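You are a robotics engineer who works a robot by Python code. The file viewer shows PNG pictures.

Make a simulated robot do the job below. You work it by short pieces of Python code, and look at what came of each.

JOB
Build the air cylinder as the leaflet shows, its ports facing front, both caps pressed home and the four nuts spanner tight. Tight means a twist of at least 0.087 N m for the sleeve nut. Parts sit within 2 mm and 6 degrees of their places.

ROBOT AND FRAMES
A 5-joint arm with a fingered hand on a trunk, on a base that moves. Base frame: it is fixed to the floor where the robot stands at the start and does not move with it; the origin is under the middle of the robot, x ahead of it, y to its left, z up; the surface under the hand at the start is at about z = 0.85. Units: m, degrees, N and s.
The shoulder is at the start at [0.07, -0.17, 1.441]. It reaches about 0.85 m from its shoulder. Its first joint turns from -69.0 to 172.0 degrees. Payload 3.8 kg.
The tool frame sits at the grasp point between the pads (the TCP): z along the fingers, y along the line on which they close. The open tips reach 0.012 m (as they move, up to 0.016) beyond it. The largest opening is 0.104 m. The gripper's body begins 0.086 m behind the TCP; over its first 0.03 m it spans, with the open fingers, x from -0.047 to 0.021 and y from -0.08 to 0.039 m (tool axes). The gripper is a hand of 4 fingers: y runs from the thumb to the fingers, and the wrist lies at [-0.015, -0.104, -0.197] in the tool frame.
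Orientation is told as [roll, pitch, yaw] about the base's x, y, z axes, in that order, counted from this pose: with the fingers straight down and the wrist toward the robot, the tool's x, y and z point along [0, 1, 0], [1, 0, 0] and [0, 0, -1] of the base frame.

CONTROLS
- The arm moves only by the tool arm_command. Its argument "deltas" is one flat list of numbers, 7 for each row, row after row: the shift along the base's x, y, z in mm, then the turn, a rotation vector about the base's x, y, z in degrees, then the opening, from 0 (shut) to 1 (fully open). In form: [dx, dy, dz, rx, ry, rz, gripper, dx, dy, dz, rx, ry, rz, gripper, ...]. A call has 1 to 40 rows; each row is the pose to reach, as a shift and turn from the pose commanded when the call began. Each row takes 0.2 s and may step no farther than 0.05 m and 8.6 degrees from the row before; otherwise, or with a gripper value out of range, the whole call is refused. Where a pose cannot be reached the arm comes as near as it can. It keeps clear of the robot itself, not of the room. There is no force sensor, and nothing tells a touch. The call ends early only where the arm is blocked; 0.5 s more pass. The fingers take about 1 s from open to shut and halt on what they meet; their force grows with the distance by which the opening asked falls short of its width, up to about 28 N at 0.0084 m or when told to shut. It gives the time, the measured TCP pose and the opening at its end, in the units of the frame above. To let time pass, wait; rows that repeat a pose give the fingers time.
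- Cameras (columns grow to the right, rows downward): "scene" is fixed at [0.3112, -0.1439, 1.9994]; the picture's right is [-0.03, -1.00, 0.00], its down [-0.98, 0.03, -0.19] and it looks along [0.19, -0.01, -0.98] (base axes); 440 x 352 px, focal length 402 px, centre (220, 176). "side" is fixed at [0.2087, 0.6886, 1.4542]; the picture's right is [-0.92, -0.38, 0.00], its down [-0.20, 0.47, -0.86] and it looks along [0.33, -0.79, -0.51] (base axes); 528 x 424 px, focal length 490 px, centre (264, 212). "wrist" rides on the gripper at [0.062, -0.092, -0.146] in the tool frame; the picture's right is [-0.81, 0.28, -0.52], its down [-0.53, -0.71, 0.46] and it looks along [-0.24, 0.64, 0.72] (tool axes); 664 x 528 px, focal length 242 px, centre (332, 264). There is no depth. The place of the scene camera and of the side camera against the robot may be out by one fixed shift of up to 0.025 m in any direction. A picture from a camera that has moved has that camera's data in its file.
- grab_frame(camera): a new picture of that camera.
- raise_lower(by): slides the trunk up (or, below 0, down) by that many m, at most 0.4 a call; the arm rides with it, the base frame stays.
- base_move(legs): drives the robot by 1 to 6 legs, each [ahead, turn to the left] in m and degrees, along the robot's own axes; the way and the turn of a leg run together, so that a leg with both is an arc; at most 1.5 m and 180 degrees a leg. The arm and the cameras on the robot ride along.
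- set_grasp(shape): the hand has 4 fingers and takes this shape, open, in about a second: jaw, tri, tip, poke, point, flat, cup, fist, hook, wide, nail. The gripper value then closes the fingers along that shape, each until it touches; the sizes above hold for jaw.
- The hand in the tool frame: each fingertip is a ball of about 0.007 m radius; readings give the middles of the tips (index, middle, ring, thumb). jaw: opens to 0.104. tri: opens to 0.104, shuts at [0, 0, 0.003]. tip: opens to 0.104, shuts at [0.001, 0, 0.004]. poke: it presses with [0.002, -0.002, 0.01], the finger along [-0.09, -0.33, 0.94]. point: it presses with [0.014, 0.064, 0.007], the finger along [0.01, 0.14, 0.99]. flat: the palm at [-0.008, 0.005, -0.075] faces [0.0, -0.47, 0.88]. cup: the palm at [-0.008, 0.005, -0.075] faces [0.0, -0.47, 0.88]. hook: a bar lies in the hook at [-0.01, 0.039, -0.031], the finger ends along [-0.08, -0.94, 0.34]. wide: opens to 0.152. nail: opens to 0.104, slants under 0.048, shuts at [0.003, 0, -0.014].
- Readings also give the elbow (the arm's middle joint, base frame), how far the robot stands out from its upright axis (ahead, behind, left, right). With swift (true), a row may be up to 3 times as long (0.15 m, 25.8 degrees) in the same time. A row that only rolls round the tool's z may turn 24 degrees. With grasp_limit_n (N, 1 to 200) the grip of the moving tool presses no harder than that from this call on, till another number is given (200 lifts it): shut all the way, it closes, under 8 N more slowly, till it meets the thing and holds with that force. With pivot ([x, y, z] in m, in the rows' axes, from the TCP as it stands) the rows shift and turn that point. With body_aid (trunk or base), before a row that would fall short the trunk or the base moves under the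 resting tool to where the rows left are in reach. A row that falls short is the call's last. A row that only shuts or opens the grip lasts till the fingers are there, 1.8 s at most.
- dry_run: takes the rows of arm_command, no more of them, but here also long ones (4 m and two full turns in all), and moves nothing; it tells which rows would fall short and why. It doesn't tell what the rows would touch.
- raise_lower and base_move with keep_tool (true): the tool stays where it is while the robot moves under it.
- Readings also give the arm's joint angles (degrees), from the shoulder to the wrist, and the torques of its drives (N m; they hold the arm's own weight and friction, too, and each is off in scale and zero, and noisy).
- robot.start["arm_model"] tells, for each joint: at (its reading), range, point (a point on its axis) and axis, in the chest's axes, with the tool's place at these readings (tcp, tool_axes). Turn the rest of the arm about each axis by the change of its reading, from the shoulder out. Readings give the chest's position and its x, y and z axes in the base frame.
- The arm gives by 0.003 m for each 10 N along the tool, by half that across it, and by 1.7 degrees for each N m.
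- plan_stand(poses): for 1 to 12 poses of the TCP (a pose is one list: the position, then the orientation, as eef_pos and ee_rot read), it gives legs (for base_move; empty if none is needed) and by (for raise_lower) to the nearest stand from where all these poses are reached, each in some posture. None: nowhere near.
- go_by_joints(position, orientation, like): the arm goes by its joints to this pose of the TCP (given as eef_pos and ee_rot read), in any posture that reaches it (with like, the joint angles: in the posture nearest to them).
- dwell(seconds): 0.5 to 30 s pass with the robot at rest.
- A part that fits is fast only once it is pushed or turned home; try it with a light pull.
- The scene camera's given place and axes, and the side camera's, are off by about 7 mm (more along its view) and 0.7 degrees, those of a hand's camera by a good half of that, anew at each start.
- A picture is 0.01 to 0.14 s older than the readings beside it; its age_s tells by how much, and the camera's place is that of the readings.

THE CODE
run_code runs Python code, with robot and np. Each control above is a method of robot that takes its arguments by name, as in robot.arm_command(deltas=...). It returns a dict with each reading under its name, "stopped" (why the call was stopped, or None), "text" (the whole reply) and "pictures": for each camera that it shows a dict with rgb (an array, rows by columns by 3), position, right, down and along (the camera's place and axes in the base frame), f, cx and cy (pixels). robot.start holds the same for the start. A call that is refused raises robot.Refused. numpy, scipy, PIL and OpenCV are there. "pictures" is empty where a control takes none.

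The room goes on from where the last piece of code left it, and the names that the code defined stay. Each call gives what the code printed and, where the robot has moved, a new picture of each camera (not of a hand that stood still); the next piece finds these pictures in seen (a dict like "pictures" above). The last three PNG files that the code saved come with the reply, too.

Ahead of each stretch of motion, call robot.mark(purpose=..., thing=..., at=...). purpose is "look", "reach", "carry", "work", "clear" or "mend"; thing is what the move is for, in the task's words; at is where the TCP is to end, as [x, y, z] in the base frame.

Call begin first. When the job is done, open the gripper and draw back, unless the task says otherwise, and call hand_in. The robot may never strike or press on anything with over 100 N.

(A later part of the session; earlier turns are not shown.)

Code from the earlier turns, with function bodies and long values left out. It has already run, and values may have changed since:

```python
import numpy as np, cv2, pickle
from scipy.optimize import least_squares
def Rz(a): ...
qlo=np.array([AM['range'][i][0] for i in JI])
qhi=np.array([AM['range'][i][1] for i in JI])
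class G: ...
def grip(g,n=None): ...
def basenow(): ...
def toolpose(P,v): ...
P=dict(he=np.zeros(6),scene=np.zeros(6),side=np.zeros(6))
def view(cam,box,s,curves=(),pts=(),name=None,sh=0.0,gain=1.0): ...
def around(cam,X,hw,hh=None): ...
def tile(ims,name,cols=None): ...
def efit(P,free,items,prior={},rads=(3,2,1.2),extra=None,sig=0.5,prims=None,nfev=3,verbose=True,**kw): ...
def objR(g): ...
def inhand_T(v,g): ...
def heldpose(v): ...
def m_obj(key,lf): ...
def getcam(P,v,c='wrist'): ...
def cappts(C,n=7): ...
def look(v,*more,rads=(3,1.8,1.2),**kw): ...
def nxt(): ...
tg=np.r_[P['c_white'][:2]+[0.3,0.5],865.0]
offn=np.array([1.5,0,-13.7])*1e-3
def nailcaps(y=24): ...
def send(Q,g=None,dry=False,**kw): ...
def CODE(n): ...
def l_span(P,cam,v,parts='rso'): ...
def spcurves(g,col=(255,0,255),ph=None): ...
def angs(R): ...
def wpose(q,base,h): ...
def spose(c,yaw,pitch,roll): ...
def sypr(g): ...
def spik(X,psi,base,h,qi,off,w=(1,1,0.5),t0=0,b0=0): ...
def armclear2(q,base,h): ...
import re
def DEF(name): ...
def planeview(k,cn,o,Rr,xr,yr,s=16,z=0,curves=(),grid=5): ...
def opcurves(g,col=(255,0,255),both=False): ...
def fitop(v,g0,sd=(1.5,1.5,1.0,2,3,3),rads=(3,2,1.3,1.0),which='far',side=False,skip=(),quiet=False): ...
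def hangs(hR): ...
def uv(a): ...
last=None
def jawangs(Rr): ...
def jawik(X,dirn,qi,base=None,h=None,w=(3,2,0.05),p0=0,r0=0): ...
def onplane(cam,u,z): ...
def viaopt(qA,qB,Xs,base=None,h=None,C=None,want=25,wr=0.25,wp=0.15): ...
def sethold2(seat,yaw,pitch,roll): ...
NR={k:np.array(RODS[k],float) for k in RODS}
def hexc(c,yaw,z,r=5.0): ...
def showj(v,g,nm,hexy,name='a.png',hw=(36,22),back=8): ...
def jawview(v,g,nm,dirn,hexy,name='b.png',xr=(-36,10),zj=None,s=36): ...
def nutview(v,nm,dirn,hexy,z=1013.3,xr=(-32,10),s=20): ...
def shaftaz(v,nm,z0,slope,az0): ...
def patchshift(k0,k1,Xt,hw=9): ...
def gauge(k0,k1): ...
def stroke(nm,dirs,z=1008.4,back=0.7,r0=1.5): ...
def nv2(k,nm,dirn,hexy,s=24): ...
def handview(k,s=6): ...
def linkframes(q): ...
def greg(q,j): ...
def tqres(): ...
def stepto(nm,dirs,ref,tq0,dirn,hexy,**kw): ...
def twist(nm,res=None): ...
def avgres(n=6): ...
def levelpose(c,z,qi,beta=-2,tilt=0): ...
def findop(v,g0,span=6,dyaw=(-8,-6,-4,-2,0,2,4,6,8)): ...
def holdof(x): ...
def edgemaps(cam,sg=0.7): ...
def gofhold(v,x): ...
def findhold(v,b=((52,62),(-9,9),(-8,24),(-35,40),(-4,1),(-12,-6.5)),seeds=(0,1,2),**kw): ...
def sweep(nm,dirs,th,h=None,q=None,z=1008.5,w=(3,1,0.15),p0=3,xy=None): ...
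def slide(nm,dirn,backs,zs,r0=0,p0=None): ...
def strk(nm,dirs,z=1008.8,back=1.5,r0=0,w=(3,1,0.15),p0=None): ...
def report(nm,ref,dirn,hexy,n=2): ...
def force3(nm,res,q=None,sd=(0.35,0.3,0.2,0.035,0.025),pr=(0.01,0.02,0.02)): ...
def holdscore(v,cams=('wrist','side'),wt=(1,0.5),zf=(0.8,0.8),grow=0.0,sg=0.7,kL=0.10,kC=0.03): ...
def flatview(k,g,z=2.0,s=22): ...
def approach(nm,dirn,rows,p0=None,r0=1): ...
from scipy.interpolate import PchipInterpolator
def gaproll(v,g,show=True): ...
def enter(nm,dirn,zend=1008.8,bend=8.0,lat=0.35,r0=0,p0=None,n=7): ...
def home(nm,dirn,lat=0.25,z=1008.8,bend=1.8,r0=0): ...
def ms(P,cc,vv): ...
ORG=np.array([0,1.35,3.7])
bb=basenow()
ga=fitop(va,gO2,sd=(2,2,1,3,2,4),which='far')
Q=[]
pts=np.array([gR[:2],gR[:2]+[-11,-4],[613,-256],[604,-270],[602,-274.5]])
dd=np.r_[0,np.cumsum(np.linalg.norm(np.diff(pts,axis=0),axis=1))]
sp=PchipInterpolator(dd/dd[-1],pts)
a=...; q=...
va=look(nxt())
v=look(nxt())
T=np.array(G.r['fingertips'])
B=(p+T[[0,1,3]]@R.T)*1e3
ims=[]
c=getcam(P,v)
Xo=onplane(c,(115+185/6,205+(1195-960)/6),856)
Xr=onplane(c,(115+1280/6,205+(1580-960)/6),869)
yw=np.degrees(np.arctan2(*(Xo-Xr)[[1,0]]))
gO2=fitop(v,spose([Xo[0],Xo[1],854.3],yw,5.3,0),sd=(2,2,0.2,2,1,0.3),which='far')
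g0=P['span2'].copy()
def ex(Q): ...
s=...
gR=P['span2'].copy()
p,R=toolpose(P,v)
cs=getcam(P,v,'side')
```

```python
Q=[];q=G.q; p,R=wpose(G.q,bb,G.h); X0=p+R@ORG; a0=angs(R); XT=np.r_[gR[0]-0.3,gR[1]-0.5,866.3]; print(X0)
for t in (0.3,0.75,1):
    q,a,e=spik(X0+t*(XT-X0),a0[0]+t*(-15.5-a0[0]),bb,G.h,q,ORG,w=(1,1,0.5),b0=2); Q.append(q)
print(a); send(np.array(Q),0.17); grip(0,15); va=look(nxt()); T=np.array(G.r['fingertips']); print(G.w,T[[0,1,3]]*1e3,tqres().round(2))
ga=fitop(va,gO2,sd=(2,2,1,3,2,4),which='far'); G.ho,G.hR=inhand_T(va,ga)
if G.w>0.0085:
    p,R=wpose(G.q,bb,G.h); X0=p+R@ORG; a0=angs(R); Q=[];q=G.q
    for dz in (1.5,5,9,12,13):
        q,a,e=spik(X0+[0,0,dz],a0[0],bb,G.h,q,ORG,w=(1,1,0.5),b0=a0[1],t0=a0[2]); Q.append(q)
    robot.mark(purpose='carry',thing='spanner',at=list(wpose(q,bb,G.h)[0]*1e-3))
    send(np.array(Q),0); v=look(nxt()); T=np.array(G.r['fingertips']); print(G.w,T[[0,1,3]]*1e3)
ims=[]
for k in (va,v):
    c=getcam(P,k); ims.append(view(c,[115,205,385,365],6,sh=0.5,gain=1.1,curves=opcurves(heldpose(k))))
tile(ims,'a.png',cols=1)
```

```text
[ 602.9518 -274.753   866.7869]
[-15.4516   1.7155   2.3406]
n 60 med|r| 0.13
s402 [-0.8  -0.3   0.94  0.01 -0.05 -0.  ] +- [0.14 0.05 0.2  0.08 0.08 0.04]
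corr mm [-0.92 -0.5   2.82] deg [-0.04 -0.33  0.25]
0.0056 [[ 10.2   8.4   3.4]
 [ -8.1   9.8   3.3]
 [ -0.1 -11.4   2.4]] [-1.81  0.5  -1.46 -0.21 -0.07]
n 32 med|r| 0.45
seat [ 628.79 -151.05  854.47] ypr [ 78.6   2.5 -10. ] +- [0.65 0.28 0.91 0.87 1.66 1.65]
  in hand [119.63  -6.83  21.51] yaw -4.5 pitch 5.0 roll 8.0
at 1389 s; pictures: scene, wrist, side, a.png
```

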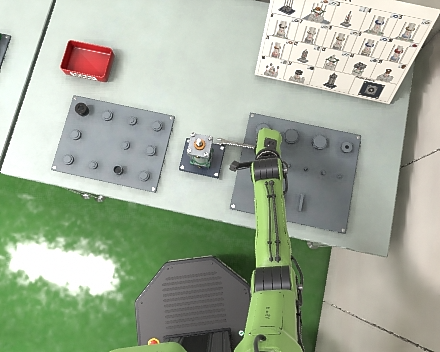

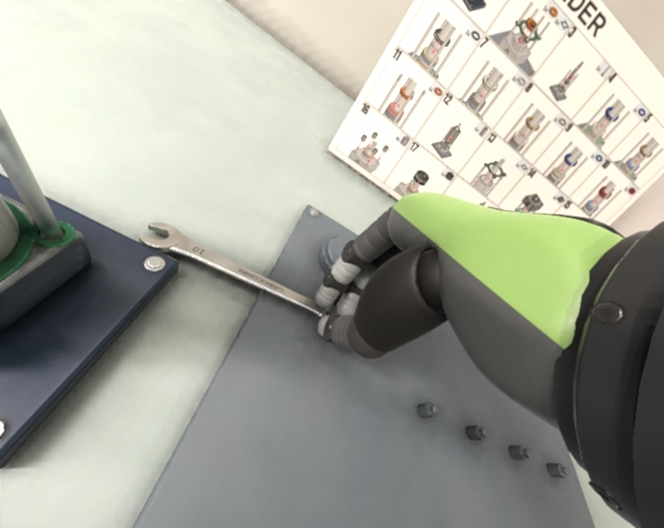

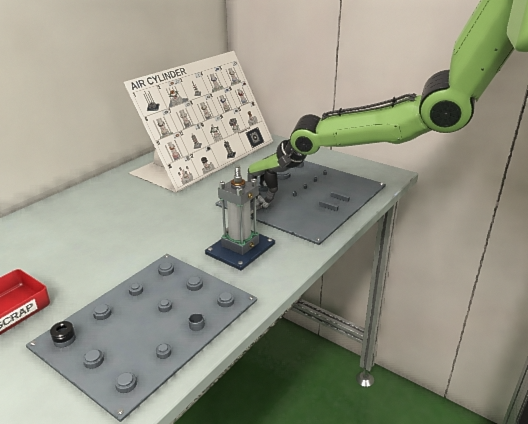

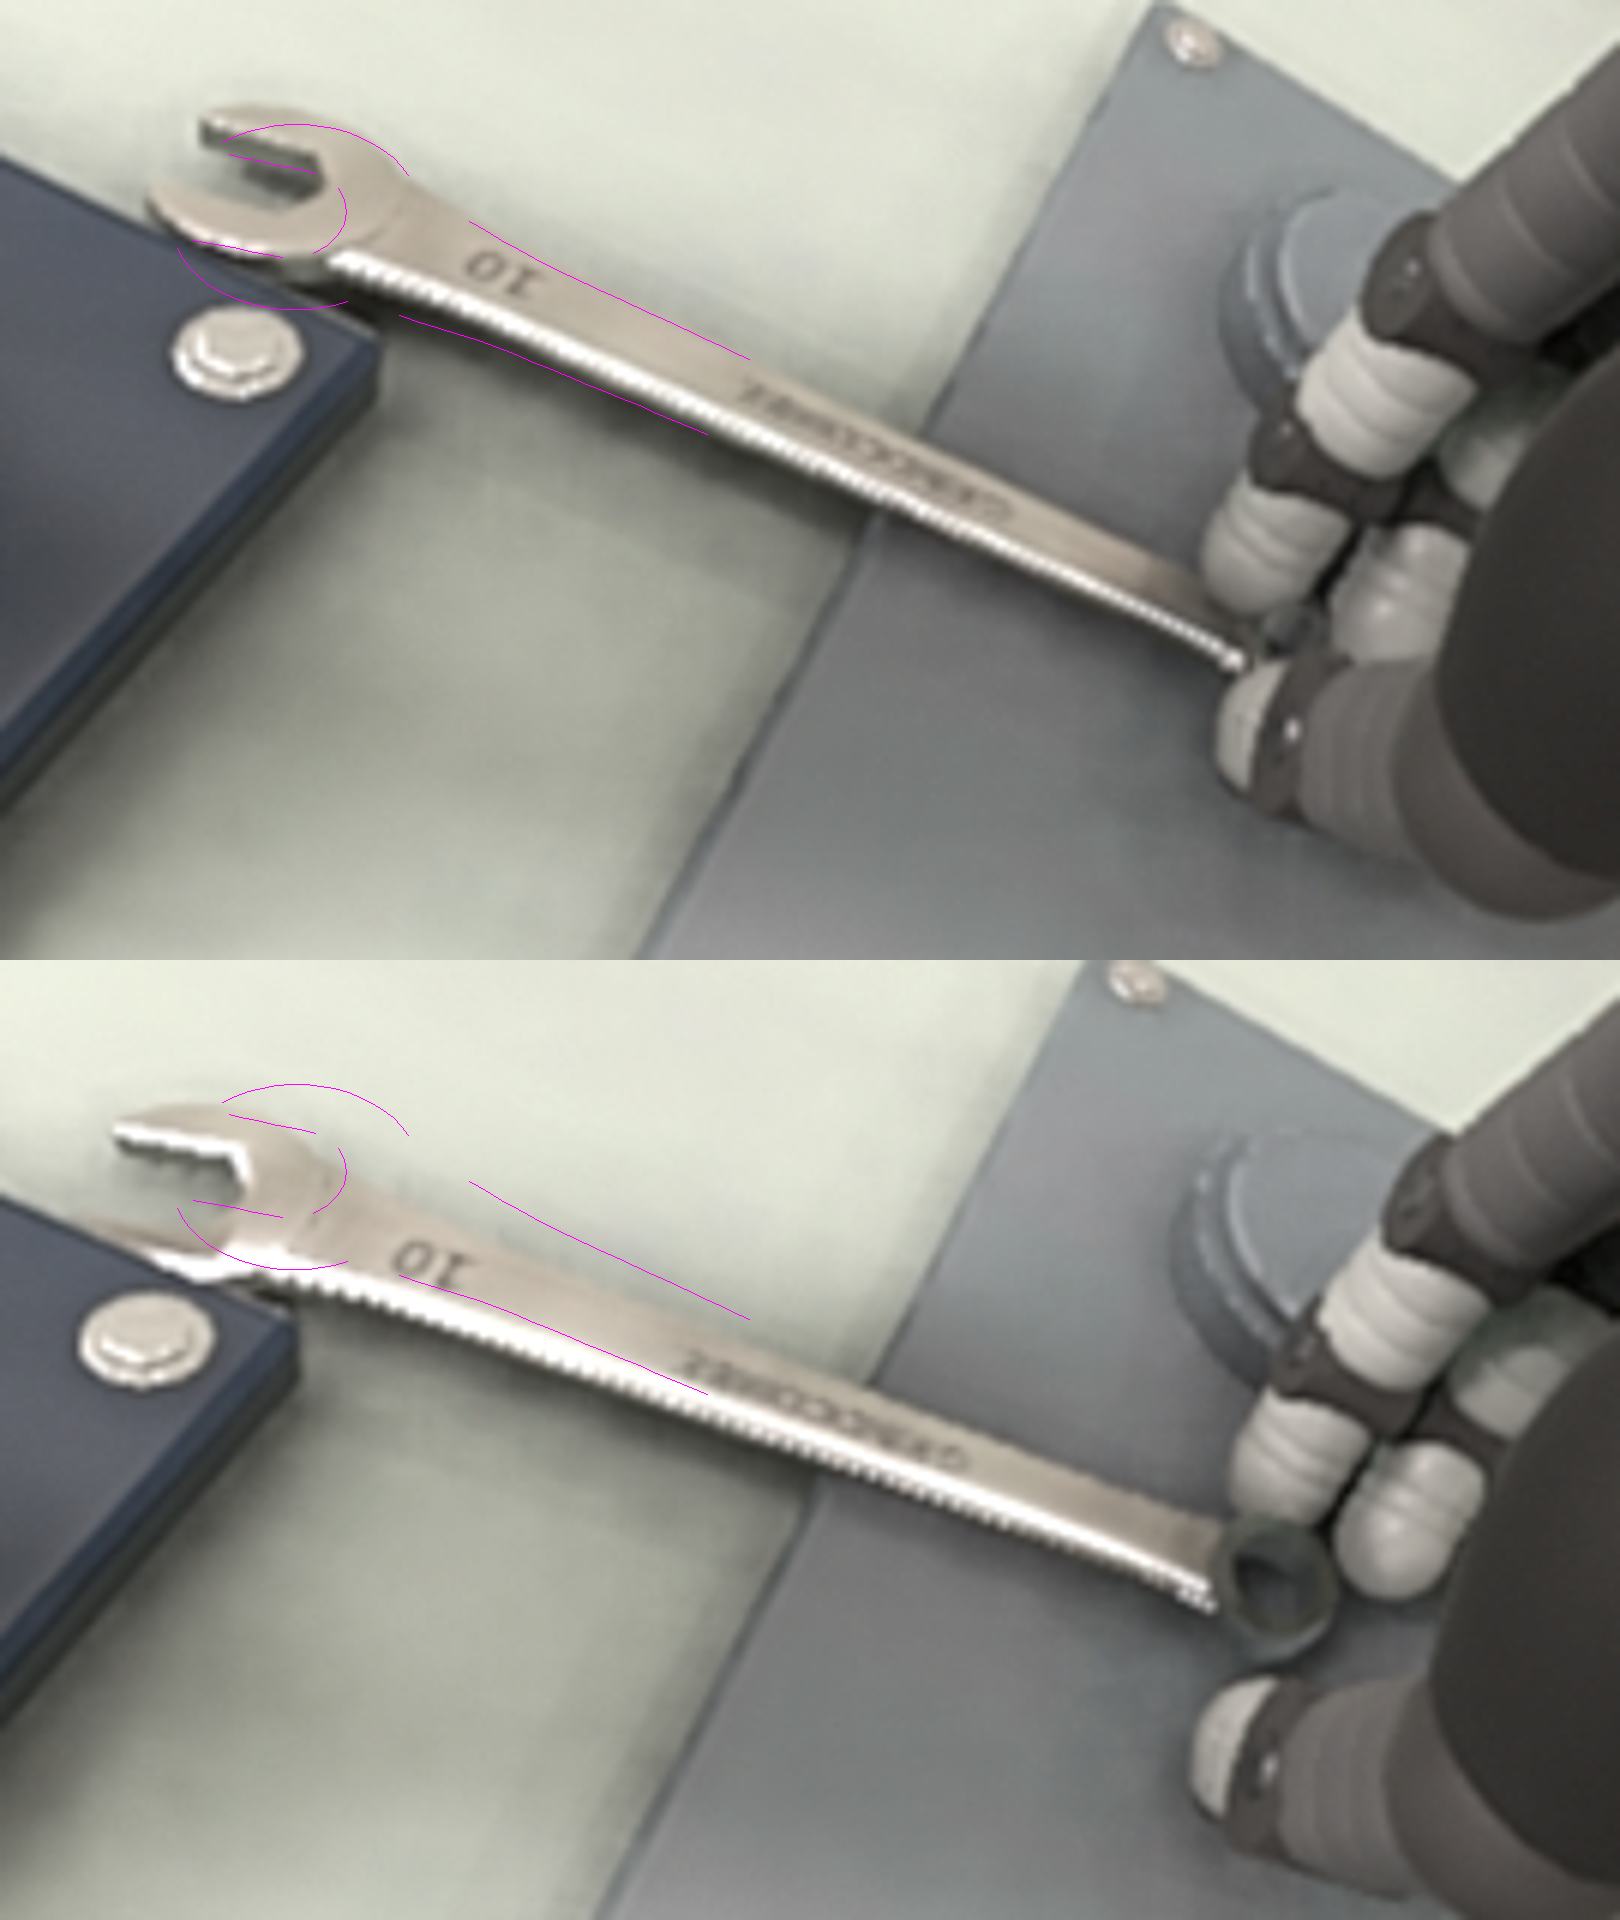

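```python
G.dp=np.array([-0.9,-0.6,2.0])*1e-3; p,R=wpose(G.q,bb,G.h); X0=p+R@ORG; a0=angs(R); print(X0,a0); XT=np.array([551,-312.5,866.6]); Q=[];q=G.q
for t in (0,0.04,0.14,0.29,0.46,0.63,0.79,0.92,1):
    X=X0+t*(XT-X0); X[2]=866.6; q,a,e=spik(X,a0[0]+t*(-17-a0[0]),bb,G.h,q,ORG,w=(1,1,0.5),b0=2); Q.append(q)
print(a); robot.mark(purpose='mend',thing='spanner',at=list(wpose(q,bb,G.h)[0]*1e-3))
send(np.array(Q),0.06,grasp_limit_n=3); va=look(nxt()); print(G.w,np.array(G.r['fingertips'])[[0,1,3]]*1e3,tqres().round(2))
c=getcam(P,va); view(c,[115,205,385,365],6,sh=0.5,gain=1.1).save('a.png')
for n in ['strokerows','swingback','peek','holez']: DEF(n)
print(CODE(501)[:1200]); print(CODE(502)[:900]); print(qlo,qhi)
```

```text
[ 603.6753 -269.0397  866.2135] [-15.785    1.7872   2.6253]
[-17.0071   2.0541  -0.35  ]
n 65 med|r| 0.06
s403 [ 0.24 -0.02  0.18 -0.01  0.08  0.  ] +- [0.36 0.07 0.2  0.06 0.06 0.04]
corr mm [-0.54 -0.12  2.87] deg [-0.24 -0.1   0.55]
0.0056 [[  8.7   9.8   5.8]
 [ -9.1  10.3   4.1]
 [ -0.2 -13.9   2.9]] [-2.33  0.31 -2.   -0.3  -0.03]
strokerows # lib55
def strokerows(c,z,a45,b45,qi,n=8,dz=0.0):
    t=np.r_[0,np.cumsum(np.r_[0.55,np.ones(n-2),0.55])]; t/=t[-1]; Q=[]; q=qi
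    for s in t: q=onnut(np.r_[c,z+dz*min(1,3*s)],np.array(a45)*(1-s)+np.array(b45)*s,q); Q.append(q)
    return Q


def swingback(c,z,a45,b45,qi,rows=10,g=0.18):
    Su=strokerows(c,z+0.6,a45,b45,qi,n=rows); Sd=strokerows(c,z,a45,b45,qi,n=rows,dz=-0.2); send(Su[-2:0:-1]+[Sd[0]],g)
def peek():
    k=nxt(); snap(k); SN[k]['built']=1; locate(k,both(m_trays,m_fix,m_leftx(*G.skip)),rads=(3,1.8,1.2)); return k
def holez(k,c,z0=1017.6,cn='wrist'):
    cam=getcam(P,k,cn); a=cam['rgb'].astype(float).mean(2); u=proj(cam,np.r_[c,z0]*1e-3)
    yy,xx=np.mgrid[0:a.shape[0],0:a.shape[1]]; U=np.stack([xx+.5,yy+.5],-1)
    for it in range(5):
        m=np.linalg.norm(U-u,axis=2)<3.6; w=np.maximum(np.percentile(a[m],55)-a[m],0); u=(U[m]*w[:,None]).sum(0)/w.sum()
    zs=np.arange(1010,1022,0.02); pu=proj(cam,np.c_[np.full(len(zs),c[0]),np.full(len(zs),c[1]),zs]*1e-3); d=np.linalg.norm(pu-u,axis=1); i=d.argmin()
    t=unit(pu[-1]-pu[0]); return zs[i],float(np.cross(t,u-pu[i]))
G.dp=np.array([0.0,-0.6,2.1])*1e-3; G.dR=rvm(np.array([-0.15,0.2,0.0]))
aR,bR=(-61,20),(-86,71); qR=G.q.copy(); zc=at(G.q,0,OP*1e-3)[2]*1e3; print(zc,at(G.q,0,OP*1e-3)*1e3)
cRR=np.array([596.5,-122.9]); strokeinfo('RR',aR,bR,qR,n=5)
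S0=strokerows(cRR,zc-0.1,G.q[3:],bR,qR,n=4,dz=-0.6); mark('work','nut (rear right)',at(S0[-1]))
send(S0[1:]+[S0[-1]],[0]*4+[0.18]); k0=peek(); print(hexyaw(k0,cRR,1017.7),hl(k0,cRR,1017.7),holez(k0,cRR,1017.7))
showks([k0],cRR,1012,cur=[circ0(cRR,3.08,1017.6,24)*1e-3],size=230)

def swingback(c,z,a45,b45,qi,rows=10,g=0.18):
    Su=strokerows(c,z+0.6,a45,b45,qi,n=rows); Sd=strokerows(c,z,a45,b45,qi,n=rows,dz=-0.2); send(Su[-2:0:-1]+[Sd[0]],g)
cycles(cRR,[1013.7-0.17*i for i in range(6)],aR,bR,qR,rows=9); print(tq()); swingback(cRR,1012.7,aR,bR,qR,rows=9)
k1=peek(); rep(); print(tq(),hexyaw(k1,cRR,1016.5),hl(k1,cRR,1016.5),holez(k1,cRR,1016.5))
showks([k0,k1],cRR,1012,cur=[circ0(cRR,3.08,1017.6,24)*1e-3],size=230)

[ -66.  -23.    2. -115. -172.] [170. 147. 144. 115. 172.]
at 1392 s; pictures: scene, wrist, side, a.png
```

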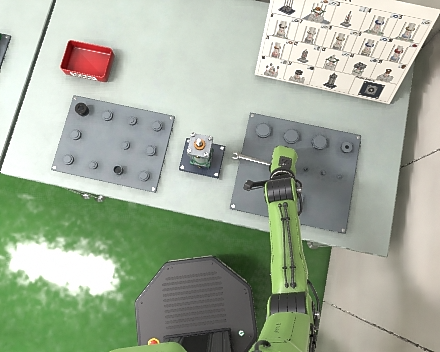

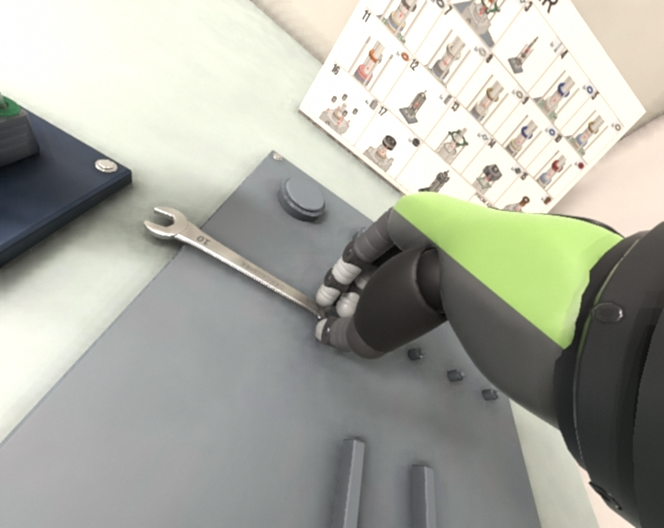

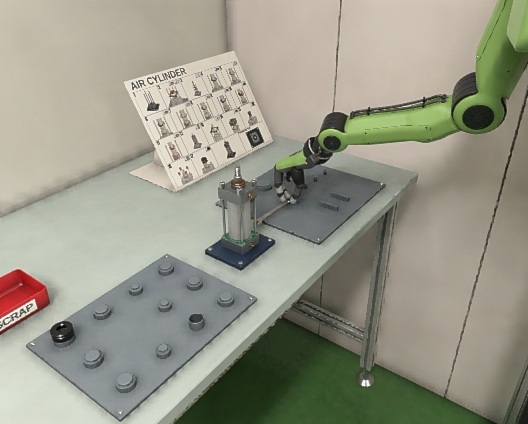

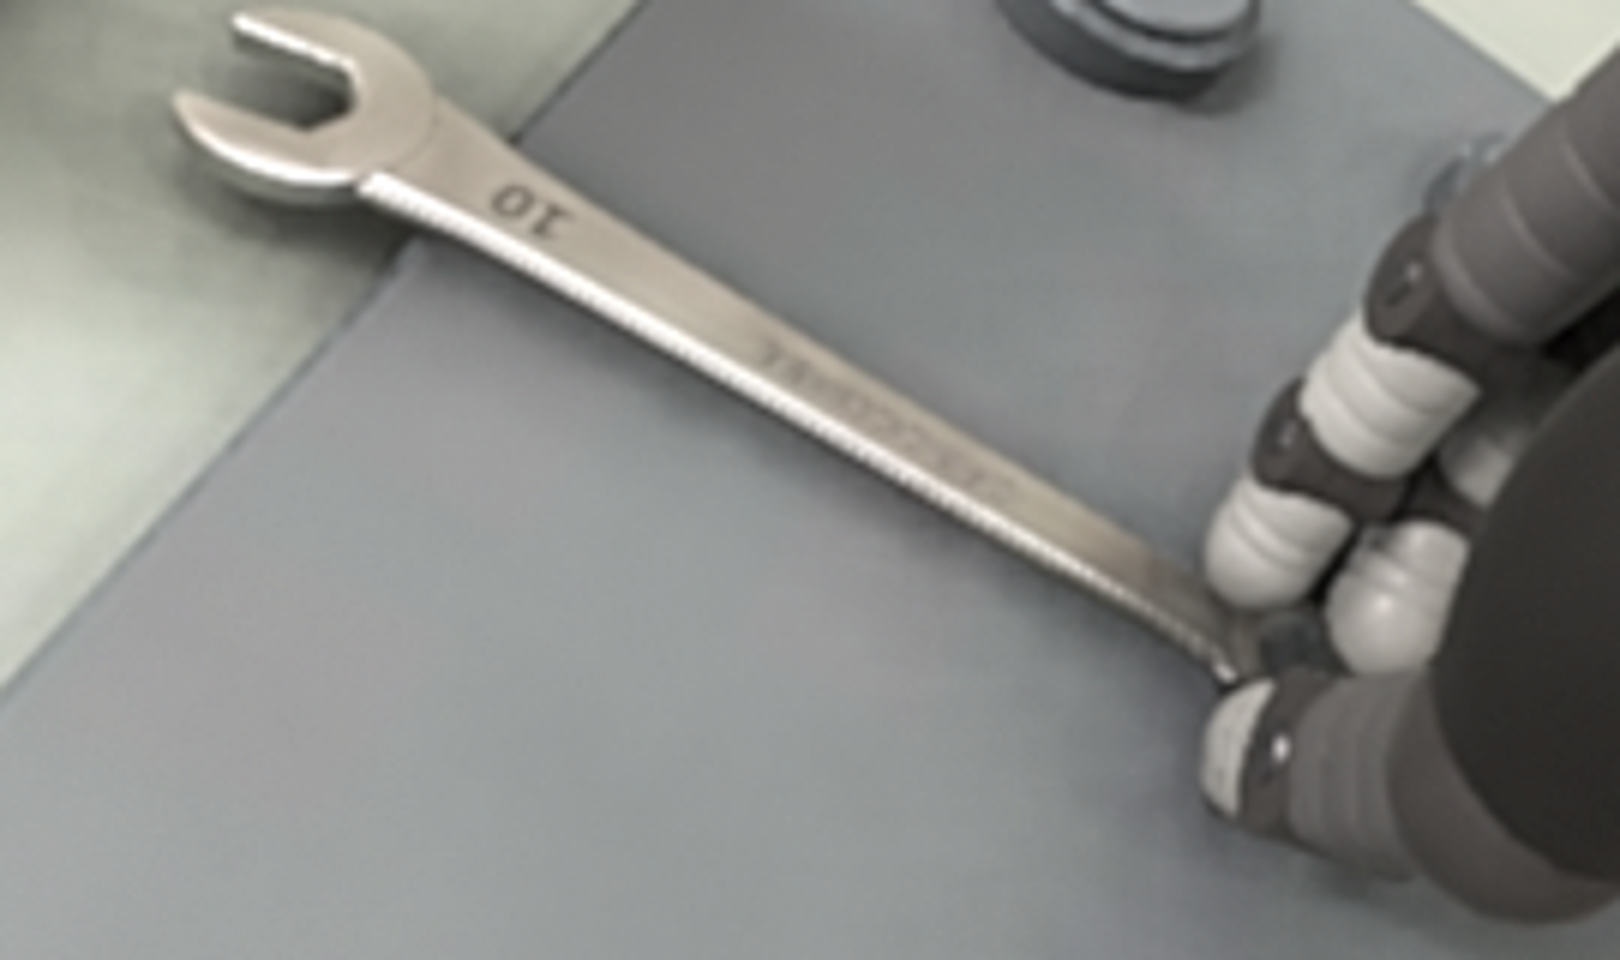

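```python
DEF('strokeinfo'); DEF('turnto'); DEF('hl')
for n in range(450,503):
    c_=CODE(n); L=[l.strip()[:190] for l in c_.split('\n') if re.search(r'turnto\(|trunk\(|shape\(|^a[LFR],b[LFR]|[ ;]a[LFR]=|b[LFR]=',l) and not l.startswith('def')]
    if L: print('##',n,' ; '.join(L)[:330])
tg=[(r['t'],r['shape'],np.round(r['base'],3).tolist(),round(float(r['hc']),3) if np.isscalar(r['hc']) else r['hc'],np.round(r['q']).tolist(),round(r['w']*1e3,1)) for r in G.log if r['shape']=='tip' and r['p'][2]>1.005 and r['p'][2]<1.02]
last=None
for t in tg:
    if t[2]!=last: print(t); last=t[2]
```

```text
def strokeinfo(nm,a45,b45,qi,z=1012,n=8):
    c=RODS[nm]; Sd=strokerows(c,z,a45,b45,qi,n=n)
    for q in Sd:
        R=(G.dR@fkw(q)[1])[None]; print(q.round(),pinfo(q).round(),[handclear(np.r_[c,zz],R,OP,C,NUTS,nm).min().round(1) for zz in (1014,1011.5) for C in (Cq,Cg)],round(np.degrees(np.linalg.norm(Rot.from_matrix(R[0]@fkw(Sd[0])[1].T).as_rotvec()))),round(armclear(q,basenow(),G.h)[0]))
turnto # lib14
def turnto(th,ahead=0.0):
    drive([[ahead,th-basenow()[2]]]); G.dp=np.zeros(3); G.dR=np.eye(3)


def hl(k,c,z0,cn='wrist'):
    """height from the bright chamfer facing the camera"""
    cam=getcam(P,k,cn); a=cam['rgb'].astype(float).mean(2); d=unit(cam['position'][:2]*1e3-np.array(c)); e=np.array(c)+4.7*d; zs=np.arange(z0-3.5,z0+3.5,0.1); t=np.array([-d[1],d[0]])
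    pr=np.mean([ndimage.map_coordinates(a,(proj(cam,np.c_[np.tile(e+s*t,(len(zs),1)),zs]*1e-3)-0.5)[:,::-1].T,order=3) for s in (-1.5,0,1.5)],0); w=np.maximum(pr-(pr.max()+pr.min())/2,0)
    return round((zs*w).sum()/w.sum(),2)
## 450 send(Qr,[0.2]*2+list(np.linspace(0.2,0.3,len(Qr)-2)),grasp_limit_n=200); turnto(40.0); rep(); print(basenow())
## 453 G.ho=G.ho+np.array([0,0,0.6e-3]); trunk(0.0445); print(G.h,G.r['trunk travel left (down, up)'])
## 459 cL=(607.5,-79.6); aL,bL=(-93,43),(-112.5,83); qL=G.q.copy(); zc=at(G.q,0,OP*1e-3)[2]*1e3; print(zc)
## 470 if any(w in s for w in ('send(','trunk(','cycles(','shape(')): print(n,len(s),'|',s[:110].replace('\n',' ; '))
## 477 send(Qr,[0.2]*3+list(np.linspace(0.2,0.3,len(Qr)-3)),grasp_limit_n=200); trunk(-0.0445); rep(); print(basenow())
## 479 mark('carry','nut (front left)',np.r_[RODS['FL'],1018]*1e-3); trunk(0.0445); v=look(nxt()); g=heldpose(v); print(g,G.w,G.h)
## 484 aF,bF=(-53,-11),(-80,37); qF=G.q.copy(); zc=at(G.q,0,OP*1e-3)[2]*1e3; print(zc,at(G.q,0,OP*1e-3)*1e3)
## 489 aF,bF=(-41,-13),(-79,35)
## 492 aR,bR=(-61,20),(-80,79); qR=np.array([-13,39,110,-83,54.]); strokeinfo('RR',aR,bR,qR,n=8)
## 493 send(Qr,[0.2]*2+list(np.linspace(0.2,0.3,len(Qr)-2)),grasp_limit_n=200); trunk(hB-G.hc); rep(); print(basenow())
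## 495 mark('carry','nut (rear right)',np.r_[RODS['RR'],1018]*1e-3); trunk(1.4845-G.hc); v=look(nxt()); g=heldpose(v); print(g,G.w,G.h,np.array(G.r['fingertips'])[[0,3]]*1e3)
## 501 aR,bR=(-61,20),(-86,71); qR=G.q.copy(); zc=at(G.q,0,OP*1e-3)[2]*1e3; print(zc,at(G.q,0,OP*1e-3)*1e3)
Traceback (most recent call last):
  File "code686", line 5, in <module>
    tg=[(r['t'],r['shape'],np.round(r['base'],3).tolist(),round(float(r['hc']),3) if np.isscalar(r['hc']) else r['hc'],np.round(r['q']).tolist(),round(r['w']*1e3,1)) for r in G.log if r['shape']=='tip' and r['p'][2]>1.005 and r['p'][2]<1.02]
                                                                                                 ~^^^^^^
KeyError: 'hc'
at 1392 s; pictures: none, as the robot has not moved
```

```python
def usehold(r,p=6,yw=0): 
    ho,hR=holdof([56.6,yw,p,r,-2.4,-8.8]); G.ho=ho*1e-3; G.hR=hR
def edge_d(x,y): return 418-(0.970*x-0.2436*y)*1e3
def sw(nm,dirs,b,h,q=None,z=1009.5):
    q=np.array([20,10,85,-70,0.]) if q is None else q; o=[]
    for d in dirs:
        q,a,e=jawik(np.r_[NR[nm]-1.5*uv(d),z],d,q,b,h,w=(3,1,0.03),p0=5); o.append('%d:%+.0f/%+.0f%s'%(d,a[1],a[2],'' if e<0.3 and abs(a[0]-d)<2 else '!'))
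    return ' '.join(o),q
for y in (0.3,0.42,0.55):
    x=(418-325+0.2436*y*1e3)/0.970e3
    for th in (-40,-20,0):
        b=np.array([x,y,th]); print('stand',b.round(3))
        for r in (2,15):
            usehold(r); s1,q1=sw('FL',(52,30,10,-13),b,1.4825); s2,q2=sw('RL',(73,90,103,118),b,1.4825); print('   r%d FL'%r,s1,q1.round().astype(int),'| RL',s2,q2.round().astype(int))
```

```text
stand [  0.171   0.3   -40.   ]
   r2 FL 52:-10/-0 30:-27/+0 10:-52/+0 -13:-86/+9! [ -1 -14  57  22  98] | RL 73:+2/-0 90:+14/+0 103:+28/+0 118:+49/+6 [ 12 -17  88 -45 -74]
   r15 FL 52:-6/-0 30:-17/+0 10:-32/+0 -13:-73/+0 [ -5 -13  67  10  88] | RL 73:+1/-0 90:+7/+0 103:+13/+0 118:+24/+0 [ 30 -12  69 -68 -51]
stand [  0.171   0.3   -20.   ]
   r2 FL 52:-2/+0 30:-23/+0 10:-50/+12 -13:-11/+27 [   2    7  107 -103  105] | RL 73:+11/-0 90:+23/+0 103:+35/+0 118:+56/+0 [ -1   8 102 -35 -44]
   r15 FL 52:+7/-0 30:-3/+0 10:-23/+0 -13:-14/+14 [ -2   7 109 -94 106] | RL 73:+13/+0 90:+20/+0 103:+27/+0 118:+39/+0 [ 11   8  96 -64 -36]
stand [0.171 0.3   0.   ]
   r2 FL 52:+11/-0 30:-9/+0 10:-7/+6 -13:-3/+10 [  -8   24  113 -113  123] | RL 73:+21/-0 90:+29/-0 103:+35/-0 118:+43/-0 [-18  43 107 -40   9]
   r15 FL 52:+24/-0 30:+21/-0 10:+11/-4 -13:-10/-0 [ -15   25  116 -100  130] | RL 73:+28/-0 90:+33/-0 103:+38/-0 118:+44/-0 [-10  37 108 -60   1]
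stand [  0.201   0.42  -40.   ]
   r2 FL 52:+2/-0 30:-13/+0 10:-36/+0 -13:-58/+21! [ -1  -1  86 -37 104] | RL 73:+15/+0 90:+30/+0 103:+53/+0 118:+55/+18! [ 21  -6  78 -45 -76]
   r15 FL 52:+5/-0 30:-4/+0 10:-16/+0 -13:-56/+0 [ -1   1  80 -22  94] | RL 73:+11/+0 90:+20/+0 103:+29/+0 118:+56/+0 [ 19  -4  81 -40 -63]
stand [  0.201   0.42  -20.   ]
   r2 FL 52:+13/-0 30:-0/+0 10:-30/+1 -13:-16/+14 [  0  21 102 -90 109] | RL 73:+24/-0 90:+36/+0 103:+48/+0 118:+67/-0 [ -3  24  93 -16 -35]
   r15 FL 52:+19/-0 30:+13/-0 10:+7/-0 -13:-13/+0 [ -1  21 102 -89 106] | RL 73:+24/+0 90:+33/+0 103:+41/+0 118:+55/+0 [  6  22  94 -43 -32]
stand [0.201 0.42  0.   ]
   r2 FL 52:+30/+0 30:+26/-0 10:+23/-0 -13:+6/-4 [  -8   36  102 -113  118] | RL 73:+33/-0 90:+37/-0 103:+39/-0 118:+42/-0 [-28  63  93 -19  30]
   r15 FL 52:+39/-0 30:+38/-0 10:+25/-13 -13:+8/-17 [  -8   36  102 -113  120] | RL 73:+40/-0 90:+44/-0 103:+47/-0 118:+50/-0 [-22  57  99 -42  19]
stand [  0.234   0.55  -40.   ]
   r2 FL 52:+14/+0 30:-1/+0 10:-17/+0 -13:-47/+9 [ 11  11  73 -39 100] | RL 73:+27/+0 90:+47/+0 103:+80/+0 118:+99/-19! [ 29   7  22  61 -57]
   r15 FL 52:+14/+0 30:+6/-0 10:-2/+0 -13:-19/+0 [ 19  12  76 -69  84] | RL 73:+21/-2 90:+32/+0 103:+49/+0 118:+75/+8! [ 22   6  66 -14 -69]
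stand [  0.234   0.55  -20.   ]
   r2 FL 52:+26/-0 30:+15/-0 10:+5/+0 -13:-18/+2 [  1  33  88 -75 110] | RL 73:+36/-0 90:+48/-0 103:+60/-0 118:+75/-0 [  1  36  72   6 -29]
   r15 FL 52:+29/-0 30:+23/-0 10:+19/-0 -13:+16/-0 [  24   30   69 -104   83] | RL 73:+34/+0 90:+44/+0 103:+54/+0 118:+67/+0 [  5  34  78 -20 -26]
stand [0.234 0.55  0.   ]
   r2 FL 52:+43/-0 30:+41/-0 10:+38/-0 -13:+37/+0 [  14   44   61 -113   81] | RL 73:+44/+2 90:+40/-0 103:+41/-0 118:+45/-0 [-27  67  67   5  32]
   r15 FL 52:+50/-0 30:+47/-0 10:+46/-0 -13:+45/-0 [  28   44   40 -112   75] | RL 73:+49/-0 90:+52/-0 103:+52/-0 118:+51/-0 [-27  67  77 -18  30]
at 1392 s; pictures: none, as the robot has not moved
```

```python
bb=basenow()
for th,fw in ((-10,0),(20,0),(40,0),(60,0),(80,0),(40,-0.12),(60,0.1),(80,0.12),(80,0.24)):
    b=np.r_[bb[:2]+fw*uv(th),th]
    for h in (1.4825,1.33):
        print('stand',b.round(3),'h',h,'edge',round(edge_d(*b[:2])))
        for r in (2,15):
            usehold(r); s1,q1=sw('FL',(72,52,30,10,-13),b,h,q=np.array([0,max(5,th),100,-70,40.])); s2,q2=sw('RL',(73,90,103,118,140,163),b,h,q=np.array([0,max(5,th),100,-70,40.])); print('  r%d FL'%r,s1,'| RL',s2)
```

```text
stand [  0.032  -0.027 -10.   ] h 1.4825 edge 381
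  r2 FL 72:-26/-0 52:-44/+0 30:-82/+1 10:-87/+12! -13:-87/+12! | RL 73:-25/+0 90:-13/-0 103:-4/-0 118:+6/+0 140:+27/+0 163:+38/+13
  r15 FL 72:-19/+0 52:-32/+0 30:-53/+0 10:-82/+6! -13:-83/+12! | RL 73:-17/+0 90:-9/-0 103:-4/-0 118:+1/-0 140:+10/+0 163:+29/+0
stand [  0.032  -0.027 -10.   ] h 1.33 edge 381
  r2 FL 72:-31/-0 52:-42/+19! 30:-35/+42! 10:-35/+42! -13:-35/+43! | RL 73:-29/+0 90:-16/-0 103:-7/-0 118:+2/-0 140:+20/+0 163:+24/+12
  r15 FL 72:-23/+0 52:-37/+2 30:-27/+31! 10:-27/+31! -13:-27/+32! | RL 73:-20/+0 90:-11/-0 103:-6/-0 118:-1/-0 140:+8/+0 163:+23/+0
stand [ 0.032 -0.027 20.   ] h 1.4825 edge 381
  r2 FL 72:-19/+0 52:-54/+9 30:-16/+25 10:-4/+29 -13:-4/+32 | RL 73:-13/+0 90:+1/+0 103:+10/-0 118:+19/-0 140:+36/+0 163:+69/-0
  r15 FL 72:-0/+0 52:-16/+0 30:-19/+11 10:-0/+16 -13:-0/+20 | RL 73:+3/+0 90:+9/-0 103:+14/-0 118:+19/+0 140:+30/+0 163:+51/+0
stand [ 0.032 -0.027 20.   ] h 1.33 edge 381
  r2 FL 72:-9/+0 52:-29/+6 30:-29/+23 10:-33/+37! -13:-29/+51! | RL 73:-5/+0 90:+7/-0 103:+15/-0 118:+24/+0 140:+43/+0 163:+73/-0
  r15 FL 72:-2/-9 52:-13/-3 30:-25/+8 10:-26/+22 -13:-23/+36! | RL 73:+2/-8 90:+11/-5 103:+17/-1 118:+22/+0 140:+34/+0 163:+57/+0
stand [ 0.032 -0.027 40.   ] h 1.4825 edge 381
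  r2 FL 72:-2/+0 52:-6/+5 30:-1/+8 10:-10/+13 -13:-16/+19 | RL 73:+9/-0 90:+16/-0 103:+21/-0 118:+26/-0 140:+34/-0 163:+42/-0
  r15 FL 72:+23/-0 52:+13/-5 30:-9/-2 10:-6/-0 -13:-11/+6 | RL 73:+26/-0 90:+28/-0 103:+30/-0 118:+33/-0 140:+40/-0 163:+47/-0
stand [ 0.032 -0.027 40.   ] h 1.33 edge 381
  r2 FL 72:+4/-11 52:-13/-6! 30:-28/+6 10:-37/+22! -13:-38/+27! | RL 73:+10/-13 90:+26/-8 103:+36/-0 118:+42/-0 140:+50/+1 163:+59/+16
  r15 FL 72:+7/-24 52:-8/-20! 30:-24/-7 10:-30/+7 -13:-32/+17! | RL 73:+12/-26 90:+26/-21 103:+36/-14 118:+44/-2 140:+52/+0 163:+59/+3
stand [ 0.032 -0.027 60.   ] h 1.4825 edge 381
  r2 FL 72:+28/-7 52:-15/-0 30:-19/-0 10:-18/-4 -13:-18/-4! | RL 73:+35/-8 90:+44/-0 103:+42/-0 118:+38/+1 140:+47/+15 163:+50/+30
  r15 FL 72:+28/-20 52:-10/-13! 30:-18/-10 10:-16/-15 -13:-15/-16! | RL 73:+34/-22 90:+48/-9 103:+53/-0 118:+52/-0 140:+47/+1 163:+49/+16
stand [ 0.032 -0.027 60.   ] h 1.33 edge 381
  r2 FL 72:-24/-17! 52:-24/-17! 30:-34/-7 10:-45/+9 -13:-54/+32! | RL 73:-25/-25! 90:-25/-25! 103:-25/-25! 118:-25/-25! 140:-25/-25! 163:-25/-25!
  r15 FL 72:-23/-29! 52:-23/-29! 30:-33/-17! 10:-41/-0 -13:-45/+15 | RL 73:-24/-36! 90:-24/-36! 103:-24/-36! 118:-24/-36! 140:-24/-36! 163:-24/-36!
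stand [ 0.032 -0.027 80.   ] h 1.4825 edge 381
  r2 FL 72:+121/+67! 52:+138/+70! 30:+98/+30 10:+99/+30! -13:+99/+31! | RL 73:+105/+48! 90:+92/+35! 103:+68/-0 118:+65/+6 140:+75/+34! 163:+73/+59!
  r15 FL 72:+107/+61! 52:+94/+31! 30:+94/+32! 10:+94/+32! -13:+94/+32! | RL 73:+95/+43! 90:+95/+50! 103:+87/+35! 118:+73/-0 140:+71/+15! 163:+68/+41!
stand [ 0.032 -0.027 80.   ] h 1.33 edge 381
  r2 FL 72:-176/+78! 52:-158/+78 30:-134/+75 10:-105/+66! -13:-73/+27! | RL 73:+172/+69 90:+160/+68! 103:+157/+67! 118:+153/+67! 140:+149/+66! 163:+146/+65!
  r15 FL 72:-54/-4! 52:-55/-4! 30:-55/-3! 10:-55/-3! -13:-60/+11! | RL 73:+176/+82 90:+159/+81 103:+146/+79 118:+139/+78! 140:+132/+77! 163:+127/+75!
stand [-0.06  -0.104 40.   ] h 1.4825 edge 451
  r2 FL 72:-9/+0 52:-19/+7 30:-3/+14 10:-4/+16 -13:-8/+18 | RL 73:-2/+0 90:+9/-0 103:+16/-0 118:+24/-0 140:+37/-0 163:+54/-0
  r15 FL 72:+12/-1 52:+8/-0 30:-1/+1 10:-0/+3 -13:-5/+6 | RL 73:+11/-5 90:+19/-0 103:+22/-0 118:+27/-0 140:+36/+0 163:+50/+0
stand [-0.06  -0.104 40.   ] h 1.33 edge 451
  r2 FL 72:+3/-3 52:-14/+0 30:-27/+12 10:-34/+26! -13:-35/+36! | RL 73:+9/-0 90:+17/-0 103:+24/-0 118:+32/-0 140:+47/-0 163:+62/-0
  r15 FL 72:+5/-16 52:-9/-13 30:-31/-0 10:-27/+11 -13:-28/+26 | RL 73:+11/-13 90:+22/-6 103:+27/-0 118:+32/+0 140:+43/+0 163:+60/+0
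stand [ 0.082  0.059 60.   ] h 1.4825 edge 353
  r2 FL 72:+35/-9 52:+0/-8 30:-10/-8 10:-10/-13! -13:-10/-13! | RL 73:-21/+1! 90:-21/+1! 103:-21/+1! 118:-21/+1! 140:-21/+1! 163:-22/+1!
  r15 FL 72:+34/-23 52:+3/-21 30:-7/-20 10:-8/-26! -13:-8/-25! | RL 73:+39/-26 90:+53/-14 103:+61/-0 118:+56/-0 140:+58/+16 163:+54/+33!
stand [ 0.082  0.059 60.   ] h 1.33 edge 353
  r2 FL 72:-37/-7! 52:-45/+5! 30:-51/+15! 10:-54/+22! -13:-57/+30! | RL 73:-40/-13! 90:-39/-13! 103:-39/-13! 118:-39/-14! 140:-38/-14! 163:-37/-15!
  r15 FL 72:-35/-17! 52:-38/-11! 30:-44/+2! 10:-46/+10! -13:-48/+19! | RL 73:-39/-23! 90:-38/-23! 103:-38/-24! 118:-37/-24! 140:-37/-25! 163:-36/-26!
stand [ 0.053  0.091 80.   ] h 1.4825 edge 389
  r2 FL 72:+120/+52! 52:+137/+56! 30:+102/+11 10:+102/+11! -13:+102/+12! | RL 73:+110/+35 90:+75/-4! 103:+77/+5 118:+87/+27! 140:+95/+74! 163:+74/+86!
  r15 FL 72:+122/+64! 52:+104/+18! 30:+103/+14! 10:+103/+14! -13:+103/+15! | RL 73:+110/+39! 90:+103/+37! 103:+78/-10! 118:+81/+8! 140:+83/+44! 163:+68/+67!
stand [ 0.053  0.091 80.   ] h 1.33 edge 389
  r2 FL 72:-113/+53! 52:-107/+49! 30:-100/+44! 10:-94/+37! -13:-90/+32! | RL 73:-158/+59! 90:-162/+60! 103:-166/+60! 118:-169/+60! 140:-174/+60! 163:-179/+60!
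  r15 FL 72:-80/+30! 52:-79/+30! 30:-79/+31! 10:-79/+31! -13:-79/+31! | RL 73:-155/+72! 90:-164/+73! 103:-171/+73! 118:-177/+73! 140:+174/+73! 163:+167/+72!
stand [ 0.073  0.209 80.   ] h 1.4825 edge 398
  r2 FL 72:+111/+28 52:+125/+28! 30:+106/+2! 10:+164/+53! -13:-155/+55 | RL 73:+104/+11 90:+87/+2 103:+93/+14! 118:+97/+23! 140:+101/+33! 163:+103/+39!
  r15 FL 72:+118/+38 52:+110/+1 30:+109/+8! 10:+111/+15! -13:-157/+68 | RL 73:+110/+14 90:+100/+8 103:+90/+2 118:+94/+21! 140:+84/+79! 163:+62/+84
stand [ 0.073  0.209 80.   ] h 1.33 edge 398
  r2 FL 72:-138/+44! 52:-133/+42! 30:-128/+40! 10:-124/+37! -13:-111/+27! | RL 73:+118/+5! 90:+118/+5! 103:+118/+5! 118:+118/+5! 140:+118/+5! 163:+119/+5!
  r15 FL 72:+137/+28! 52:+138/+28! 30:+139/+29! 10:+140/+30! -13:+180/+43 | RL 73:+120/+11! 90:+120/+11! 103:+120/+11! 118:+120/+10! 140:+119/+10! 163:+119/+10!
at 1392 s; pictures: none, as the robot has not moved
```

```python
src='''
def obsdist(W,skip=None):
    """distance of points to the cylinder's top parts"""
    T=np.array([(NR[k][0],NR[k][1],5.8,1013.7) for k in NR if k!=skip]+[(580.3,-95.8,7.9,1025.5),(580.3,-95.8,5.9,1046.5),(580.3,-95.8,14,1014.2)])
    dr=np.linalg.norm(W[:,None,:2]-T[None,:,:2],axis=2)-T[:,2]; dz=W[:,2:3]-T[:,3]; d=np.where((dr>0)|(dz>0),np.hypot(np.maximum(dr,0),np.maximum(dz,0)),np.maximum(dr,dz)).min(1)
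    L=np.abs((W[:,:2]-[580.27,-95.8])@Rz(-14.08)[:2,:2])-29; e=np.c_[L,W[:,2]-1002]; db=np.where((e>0).any(1),np.linalg.norm(np.maximum(e,0),axis=1),e.max(1))
    return np.minimum(d,db)
_xs=np.arange(-131,-12,2.0); _w=np.interp(_xs,[-131,-116,-110,-25,-12],[8,8,4.8,5.2,6.5]); _t=np.where(_xs<-115,3.2,1.3); _a=np.radians(np.arange(50,341,10))
SPP=np.r_[np.concatenate([np.c_[_xs,-1.4+s*_w,-_t] for s in (-1,0,1)]),np.c_[-1.6+11*np.cos(_a),11*np.sin(_a),0*_a-2.1]]
HXP,HRP=cappts(nailcaps(11)[:-1]+[(np.array([62.,-96,-150]),np.array([62.,-100,-155]),28)],5)
def clr(q,nm,b=None,h=None):
    p,R=wpose(q,basenow() if b is None else b,G.h if h is None else h); S=p+R@G.ho*1e3+SPP@(R@G.hR).T
    return obsdist(S,nm).min(),(obsdist(p+HXP@R.T)-HRP).min()
def table(nm,dirs,b,h=None,q=None,z=1010.0,back=1.8):
    h=G.h if h is None else h; q=np.array([0,max(5,b[2]-5),100,-70,30.]) if q is None else q; o=[]; Q=[]
    for d in dirs:
        q,a,e=jawik(np.r_[NR[nm]-back*uv(d),z],d,q,b,h,w=(3,1,0.03),p0=5); c=clr(q,nm,b,h); Q.append(q); o.append('%d:%+.0f%s[%.0f,%.0f]%s'%(d,a[1],'/%+.0f'%a[2] if abs(a[2])>1 else '',c[0],c[1],'' if e<0.3 and abs(a[0]-d)<2 else '!'))
    return ' '.join(o)+' q0 %s qe %s self %d'%(Q[0].round().astype(int).tolist(),Q[-1].round().astype(int).tolist(),min(armclear2(q,b,h)[0] for q in Q)),Q
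'''
open('lib75.py','w').write(src); exec(src)
for th in (32,40,46):
    b=np.r_[bb[:2],th]; print('== th',th)
    for r in (2,12):
        usehold(r)
        print(' r%d RR'%r,table('RR',(116,90,70,50,35,21),b)[0]); print('    RR2',table('RR',(176,150,120,100,81),b)[0])
        print('    RL',table('RL',(163,138,118,103,88,78,73),b)[0]); print('    FL',table('FL',(102,90,77,60,42,25,7),b)[0])
    for c in ((566,-249),(530,-260),(540,-300)):
        f=lambda q:np.r_[wpose(q,b,G.h)[0]+wpose(q,b,G.h)[1]@offn*1e3-np.r_[c,866],angs(wpose(q,b,G.h)[1])[1]+2,angs(wpose(q,b,G.h)[1])[2]]
        s=least_squares(f,[-10,35,90,-50,70],bounds=(qlo+2,qhi-2)); print('   level at',c,s.x.round(),angs(wpose(s.x,b,G.h)[1]).round(),round(s.cost,2),armclear2(s.x,b,G.h))
```

```text
== th 32
 r2 RR 116:+26[3,46] 90:+14[4,46] 70:+4[5,33] 50:-13/+3[4,18] 35:-7/+7[5,11] 21:-1/+10[4,7] q0 [-14, 41, 109, -66, 36] qe [-1, 24, 106, -113, 117] self 78
    RR2 176:+56[1,33] 150:+42[1,46] 120:+28[3,46] 100:+19[4,46] 81:+10[5,41] q0 [-26, 50, 102, -9, -4] qe [-13, 37, 110, -83, 69] self 90
    RL 163:+52[1,28] 138:+35[2,27] 118:+24[3,18] 103:+16[4,10] 88:+8[0,7] 78:+1[-3,0] 73:-3[-3,-4] q0 [-16, 37, 106, -30, -10] qe [-11, 32, 109, -79, 79] self 70
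    FL 102:+12[-1,7] 90:+5[-2,5] 77:-6[-2,4] 60:-21/+5[-1,3] 42:-12/+12[3,12] 25:-2/+16[3,25] 7:-8/+20[2,38] q0 [-14, 33, 114, -75, 49] qe [-2, 15, 111, -113, 135] self 87
 r12 RR 116:+31[2,46] 90:+23[3,46] 70:+18[4,36] 50:+14[4,24] 35:+8[5,15] 21:+2[6,7] q0 [-6, 36, 107, -80, 28] qe [-1, 24, 106, -113, 117] self 78
    RR2 176:+56[1,34] 150:+44[1,46] 120:+32[2,46] 100:+26[3,46] 81:+21[3,42] q0 [-23, 46, 107, -26, -8] qe [-3, 33, 106, -98, 58] self 86
    RL 163:+50[1,30] 138:+36[2,28] 118:+27[3,22] 103:+22[3,16] 88:+17[3,12] 78:+14[-0,8] 73:+12[-1,8] q0 [-11, 33, 108, -46, -13] qe [0, 28, 104, -98, 66] self 73
    FL 102:+19[0,10] 90:+15[1,11] 77:+11[2,6] 60:+3[5,7] 42:-11/+2[3,11] 25:+0/+7[5,25] 7:-5/+10[4,37] q0 [-5, 29, 111, -90, 41] qe [-2, 15, 111, -113, 134] self 87
   level at (566, -249) [-15.  33.  76. -43.  66.] [-20.  -2.  -0.] 0.0 (38, 'cam', 'cap')
   level at (530, -260) [-23.  34.  81. -38.  66.] [-14.  -2.  -0.] 0.0 (83, 'cam', 'cap')
   level at (540, -300) [-21.  37.  77. -42.  77.] [-26.  -2.   0.] 0.0 (80, 'cam', 'cap')
== th 40
 r2 RR 116:+28[3,46] 90:+22[3,46] 70:+17[4,33] 50:+10[5,20] 35:+2[6,11] 21:-2/+2[5,5] q0 [-28, 55, 112, -66, 58] qe [-9, 30, 108, -113, 129] self 75
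    RR2 176:+46/+11[0,36] 150:+31[2,46] 120:+28[3,46] 100:+24[3,46] 81:+20[4,41] q0 [-35, 65, 106, -24, 14] qe [-19, 44, 112, -91, 76] self 84
    RL 163:+42[1,34] 138:+33[2,26] 118:+26[3,20] 103:+21[3,14] 88:+15[3,11] 78:+11[-1,8] 73:+9[-2,6] q0 [-27, 55, 105, -29, 19] qe [-14, 39, 111, -91, 84] self 72
    FL 102:+16[-0,10] 90:+11[1,8] 77:+3[-2,4] 60:-8/+2[3,5] 42:-2/+7[5,14] 25:-4/+9[4,25] 7:-11/+13[3,39] q0 [-23, 43, 117, -77, 64] qe [-8, 21, 113, -113, 146] self 89
 r12 RR 116:+36[2,46] 90:+32[2,46] 70:+30[2,36] 50:+18/-8[3,21] 35:+8/-9[4,12] 21:-12/-4[1,3] q0 [-17, 47, 111, -82, 43] qe [-18, 32, 113, -98, 139] self 77
    RR2 176:+48/+5[1,38] 150:+42[1,46] 120:+37[2,46] 100:+33[2,46] 81:+31[2,42] q0 [-33, 62, 109, -33, 15] qe [-8, 40, 107, -105, 63] self 81
    RL 163:+46[1,32] 138:+38[2,27] 118:+32[2,20] 103:+29[3,15] 88:+26[3,11] 78:+24[2,10] 73:+23[1,10] q0 [-22, 49, 109, -45, 11] qe [-2, 34, 104, -107, 69] self 74
    FL 102:+26[2,13] 90:+23[2,17] 77:+21[3,13] 60:+17[4,12] 42:+7/-3[5,15] 25:-4[5,25] 7:-7/+3[4,38] q0 [-13, 37, 114, -94, 51] qe [-8, 21, 113, -113, 144] self 90
   level at (566, -249) [-24.  38.  77. -42.  82.] [-22.  -2.  -0.] 0.0 (34, 'cam', 'cap')
   level at (530, -260) [-18.  33.  79. -73. 114.] [-67.  -2.  -0.] 0.0 (-2, 'cam', 'cap')
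   level at (540, -300) [-28.  40.  78. -48.  98.] [-38.  -2.   0.] 0.0 (61, 'cam', 'cap')
== th 46
 r2 RR 116:+32/+2[2,46] 90:+29[3,46] 70:+28[3,34] 50:+17/-4[3,19] 35:-6/-4[4,10] 21:-15[0,2] q0 [-38, 63, 113, -70, 71] qe [-22, 36, 112, -101, 148] self 76
    RR2 176:+29/+13[2,43] 150:+30/+10[2,46] 120:+22[3,46] 100:+3[6,47] 81:-10[5,42] q0 [-52, 88, 99, -14, 51] qe [-56, 73, 108, -44, 141] self 93
    RL 163:+34/+4[2,38] 138:+28[3,24] 118:+28[3,21] 103:+26[3,17] 88:+23[3,14] 78:+21[1,13] 73:+20[0,13] q0 [-39, 70, 104, -27, 43] qe [-16, 42, 110, -101, 84] self 73
    FL 102:+20[0,13] 90:+17[2,12] 77:+14[4,10] 60:+7[5,9] 42:+4/+1[5,15] 25:-5/+4[5,26] 7:-13/+8[3,40] q0 [-31, 51, 119, -80, 76] qe [-13, 25, 114, -113, 154] self 91
 r12 RR 116:+40[2,46] 90:+39[2,43] 70:+33/-6[1,33] 50:+18/-14[2,18] 35:-7/-13[3,10] 21:-25[-2,1] q0 [-27, 54, 113, -84, 55] qe [-33, 41, 114, -79, 162] self 76
    RR2 176:+48/+18[-0,37] 150:+35[2,46] 120:+40[2,46] 100:+39[2,46] 81:+39[2,40] q0 [-37, 66, 112, -48, 15] qe [-12, 43, 106, -111, 66] self 78
    RL 163:+41[1,35] 138:+40[2,26] 118:+37[2,18] 103:+35[2,13] 88:+33[2,9] 78:+32[2,7] 73:+31/-1[2,7] q0 [-34, 65, 108, -42, 35] qe [-6, 39, 104, -113, 73] self 76
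    FL 102:+31[2,10] 90:+30[2,13] 77:+29[2,17] 60:+18/-7[3,14] 42:+7/-8[4,16] 25:-16[3,22] 7:-12[4,38] q0 [-19, 43, 116, -98, 59] qe [-15, 25, 115, -110, 154] self 93
   level at (566, -249) [-29.  40.  77. -46.  97.] [-29.  -2.   0.] 0.0 (20, 'cam', 'cap')
   level at (530, -260) [-31.  38.  82. -58. 111.] [-46.  -2.  -0.] 0.0 (24, 'cam', 'cap')
   level at (540, -300) [-36.  43.  77. -43. 106.] [-34.  -2.   0.] 0.0 (67, 'cam', 'cap')
at 1392 s; pictures: none, as the robot has not moved
```

```python
for n in ['drive','resync','upd','_send0','setcorr','trunk']:
    try: DEF(n)
    except Exception as e: print(n,repr(e))
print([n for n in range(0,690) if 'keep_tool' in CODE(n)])
```

```text
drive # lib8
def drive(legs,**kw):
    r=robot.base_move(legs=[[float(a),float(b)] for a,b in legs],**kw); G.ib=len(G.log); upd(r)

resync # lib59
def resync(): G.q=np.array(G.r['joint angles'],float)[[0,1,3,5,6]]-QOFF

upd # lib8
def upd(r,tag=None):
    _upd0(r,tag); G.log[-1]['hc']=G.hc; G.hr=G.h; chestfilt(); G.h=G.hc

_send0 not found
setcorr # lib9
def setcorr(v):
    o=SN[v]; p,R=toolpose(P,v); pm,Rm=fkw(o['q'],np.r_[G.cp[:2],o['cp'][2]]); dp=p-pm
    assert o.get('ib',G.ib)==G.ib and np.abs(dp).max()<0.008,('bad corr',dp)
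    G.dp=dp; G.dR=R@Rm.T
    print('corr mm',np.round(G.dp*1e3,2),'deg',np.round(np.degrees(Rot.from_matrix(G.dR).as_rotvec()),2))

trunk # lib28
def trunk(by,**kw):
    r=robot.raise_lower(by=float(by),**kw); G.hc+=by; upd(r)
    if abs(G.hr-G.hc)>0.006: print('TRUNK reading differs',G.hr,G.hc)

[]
at 1392 s; pictures: none, as the robot has not moved
```

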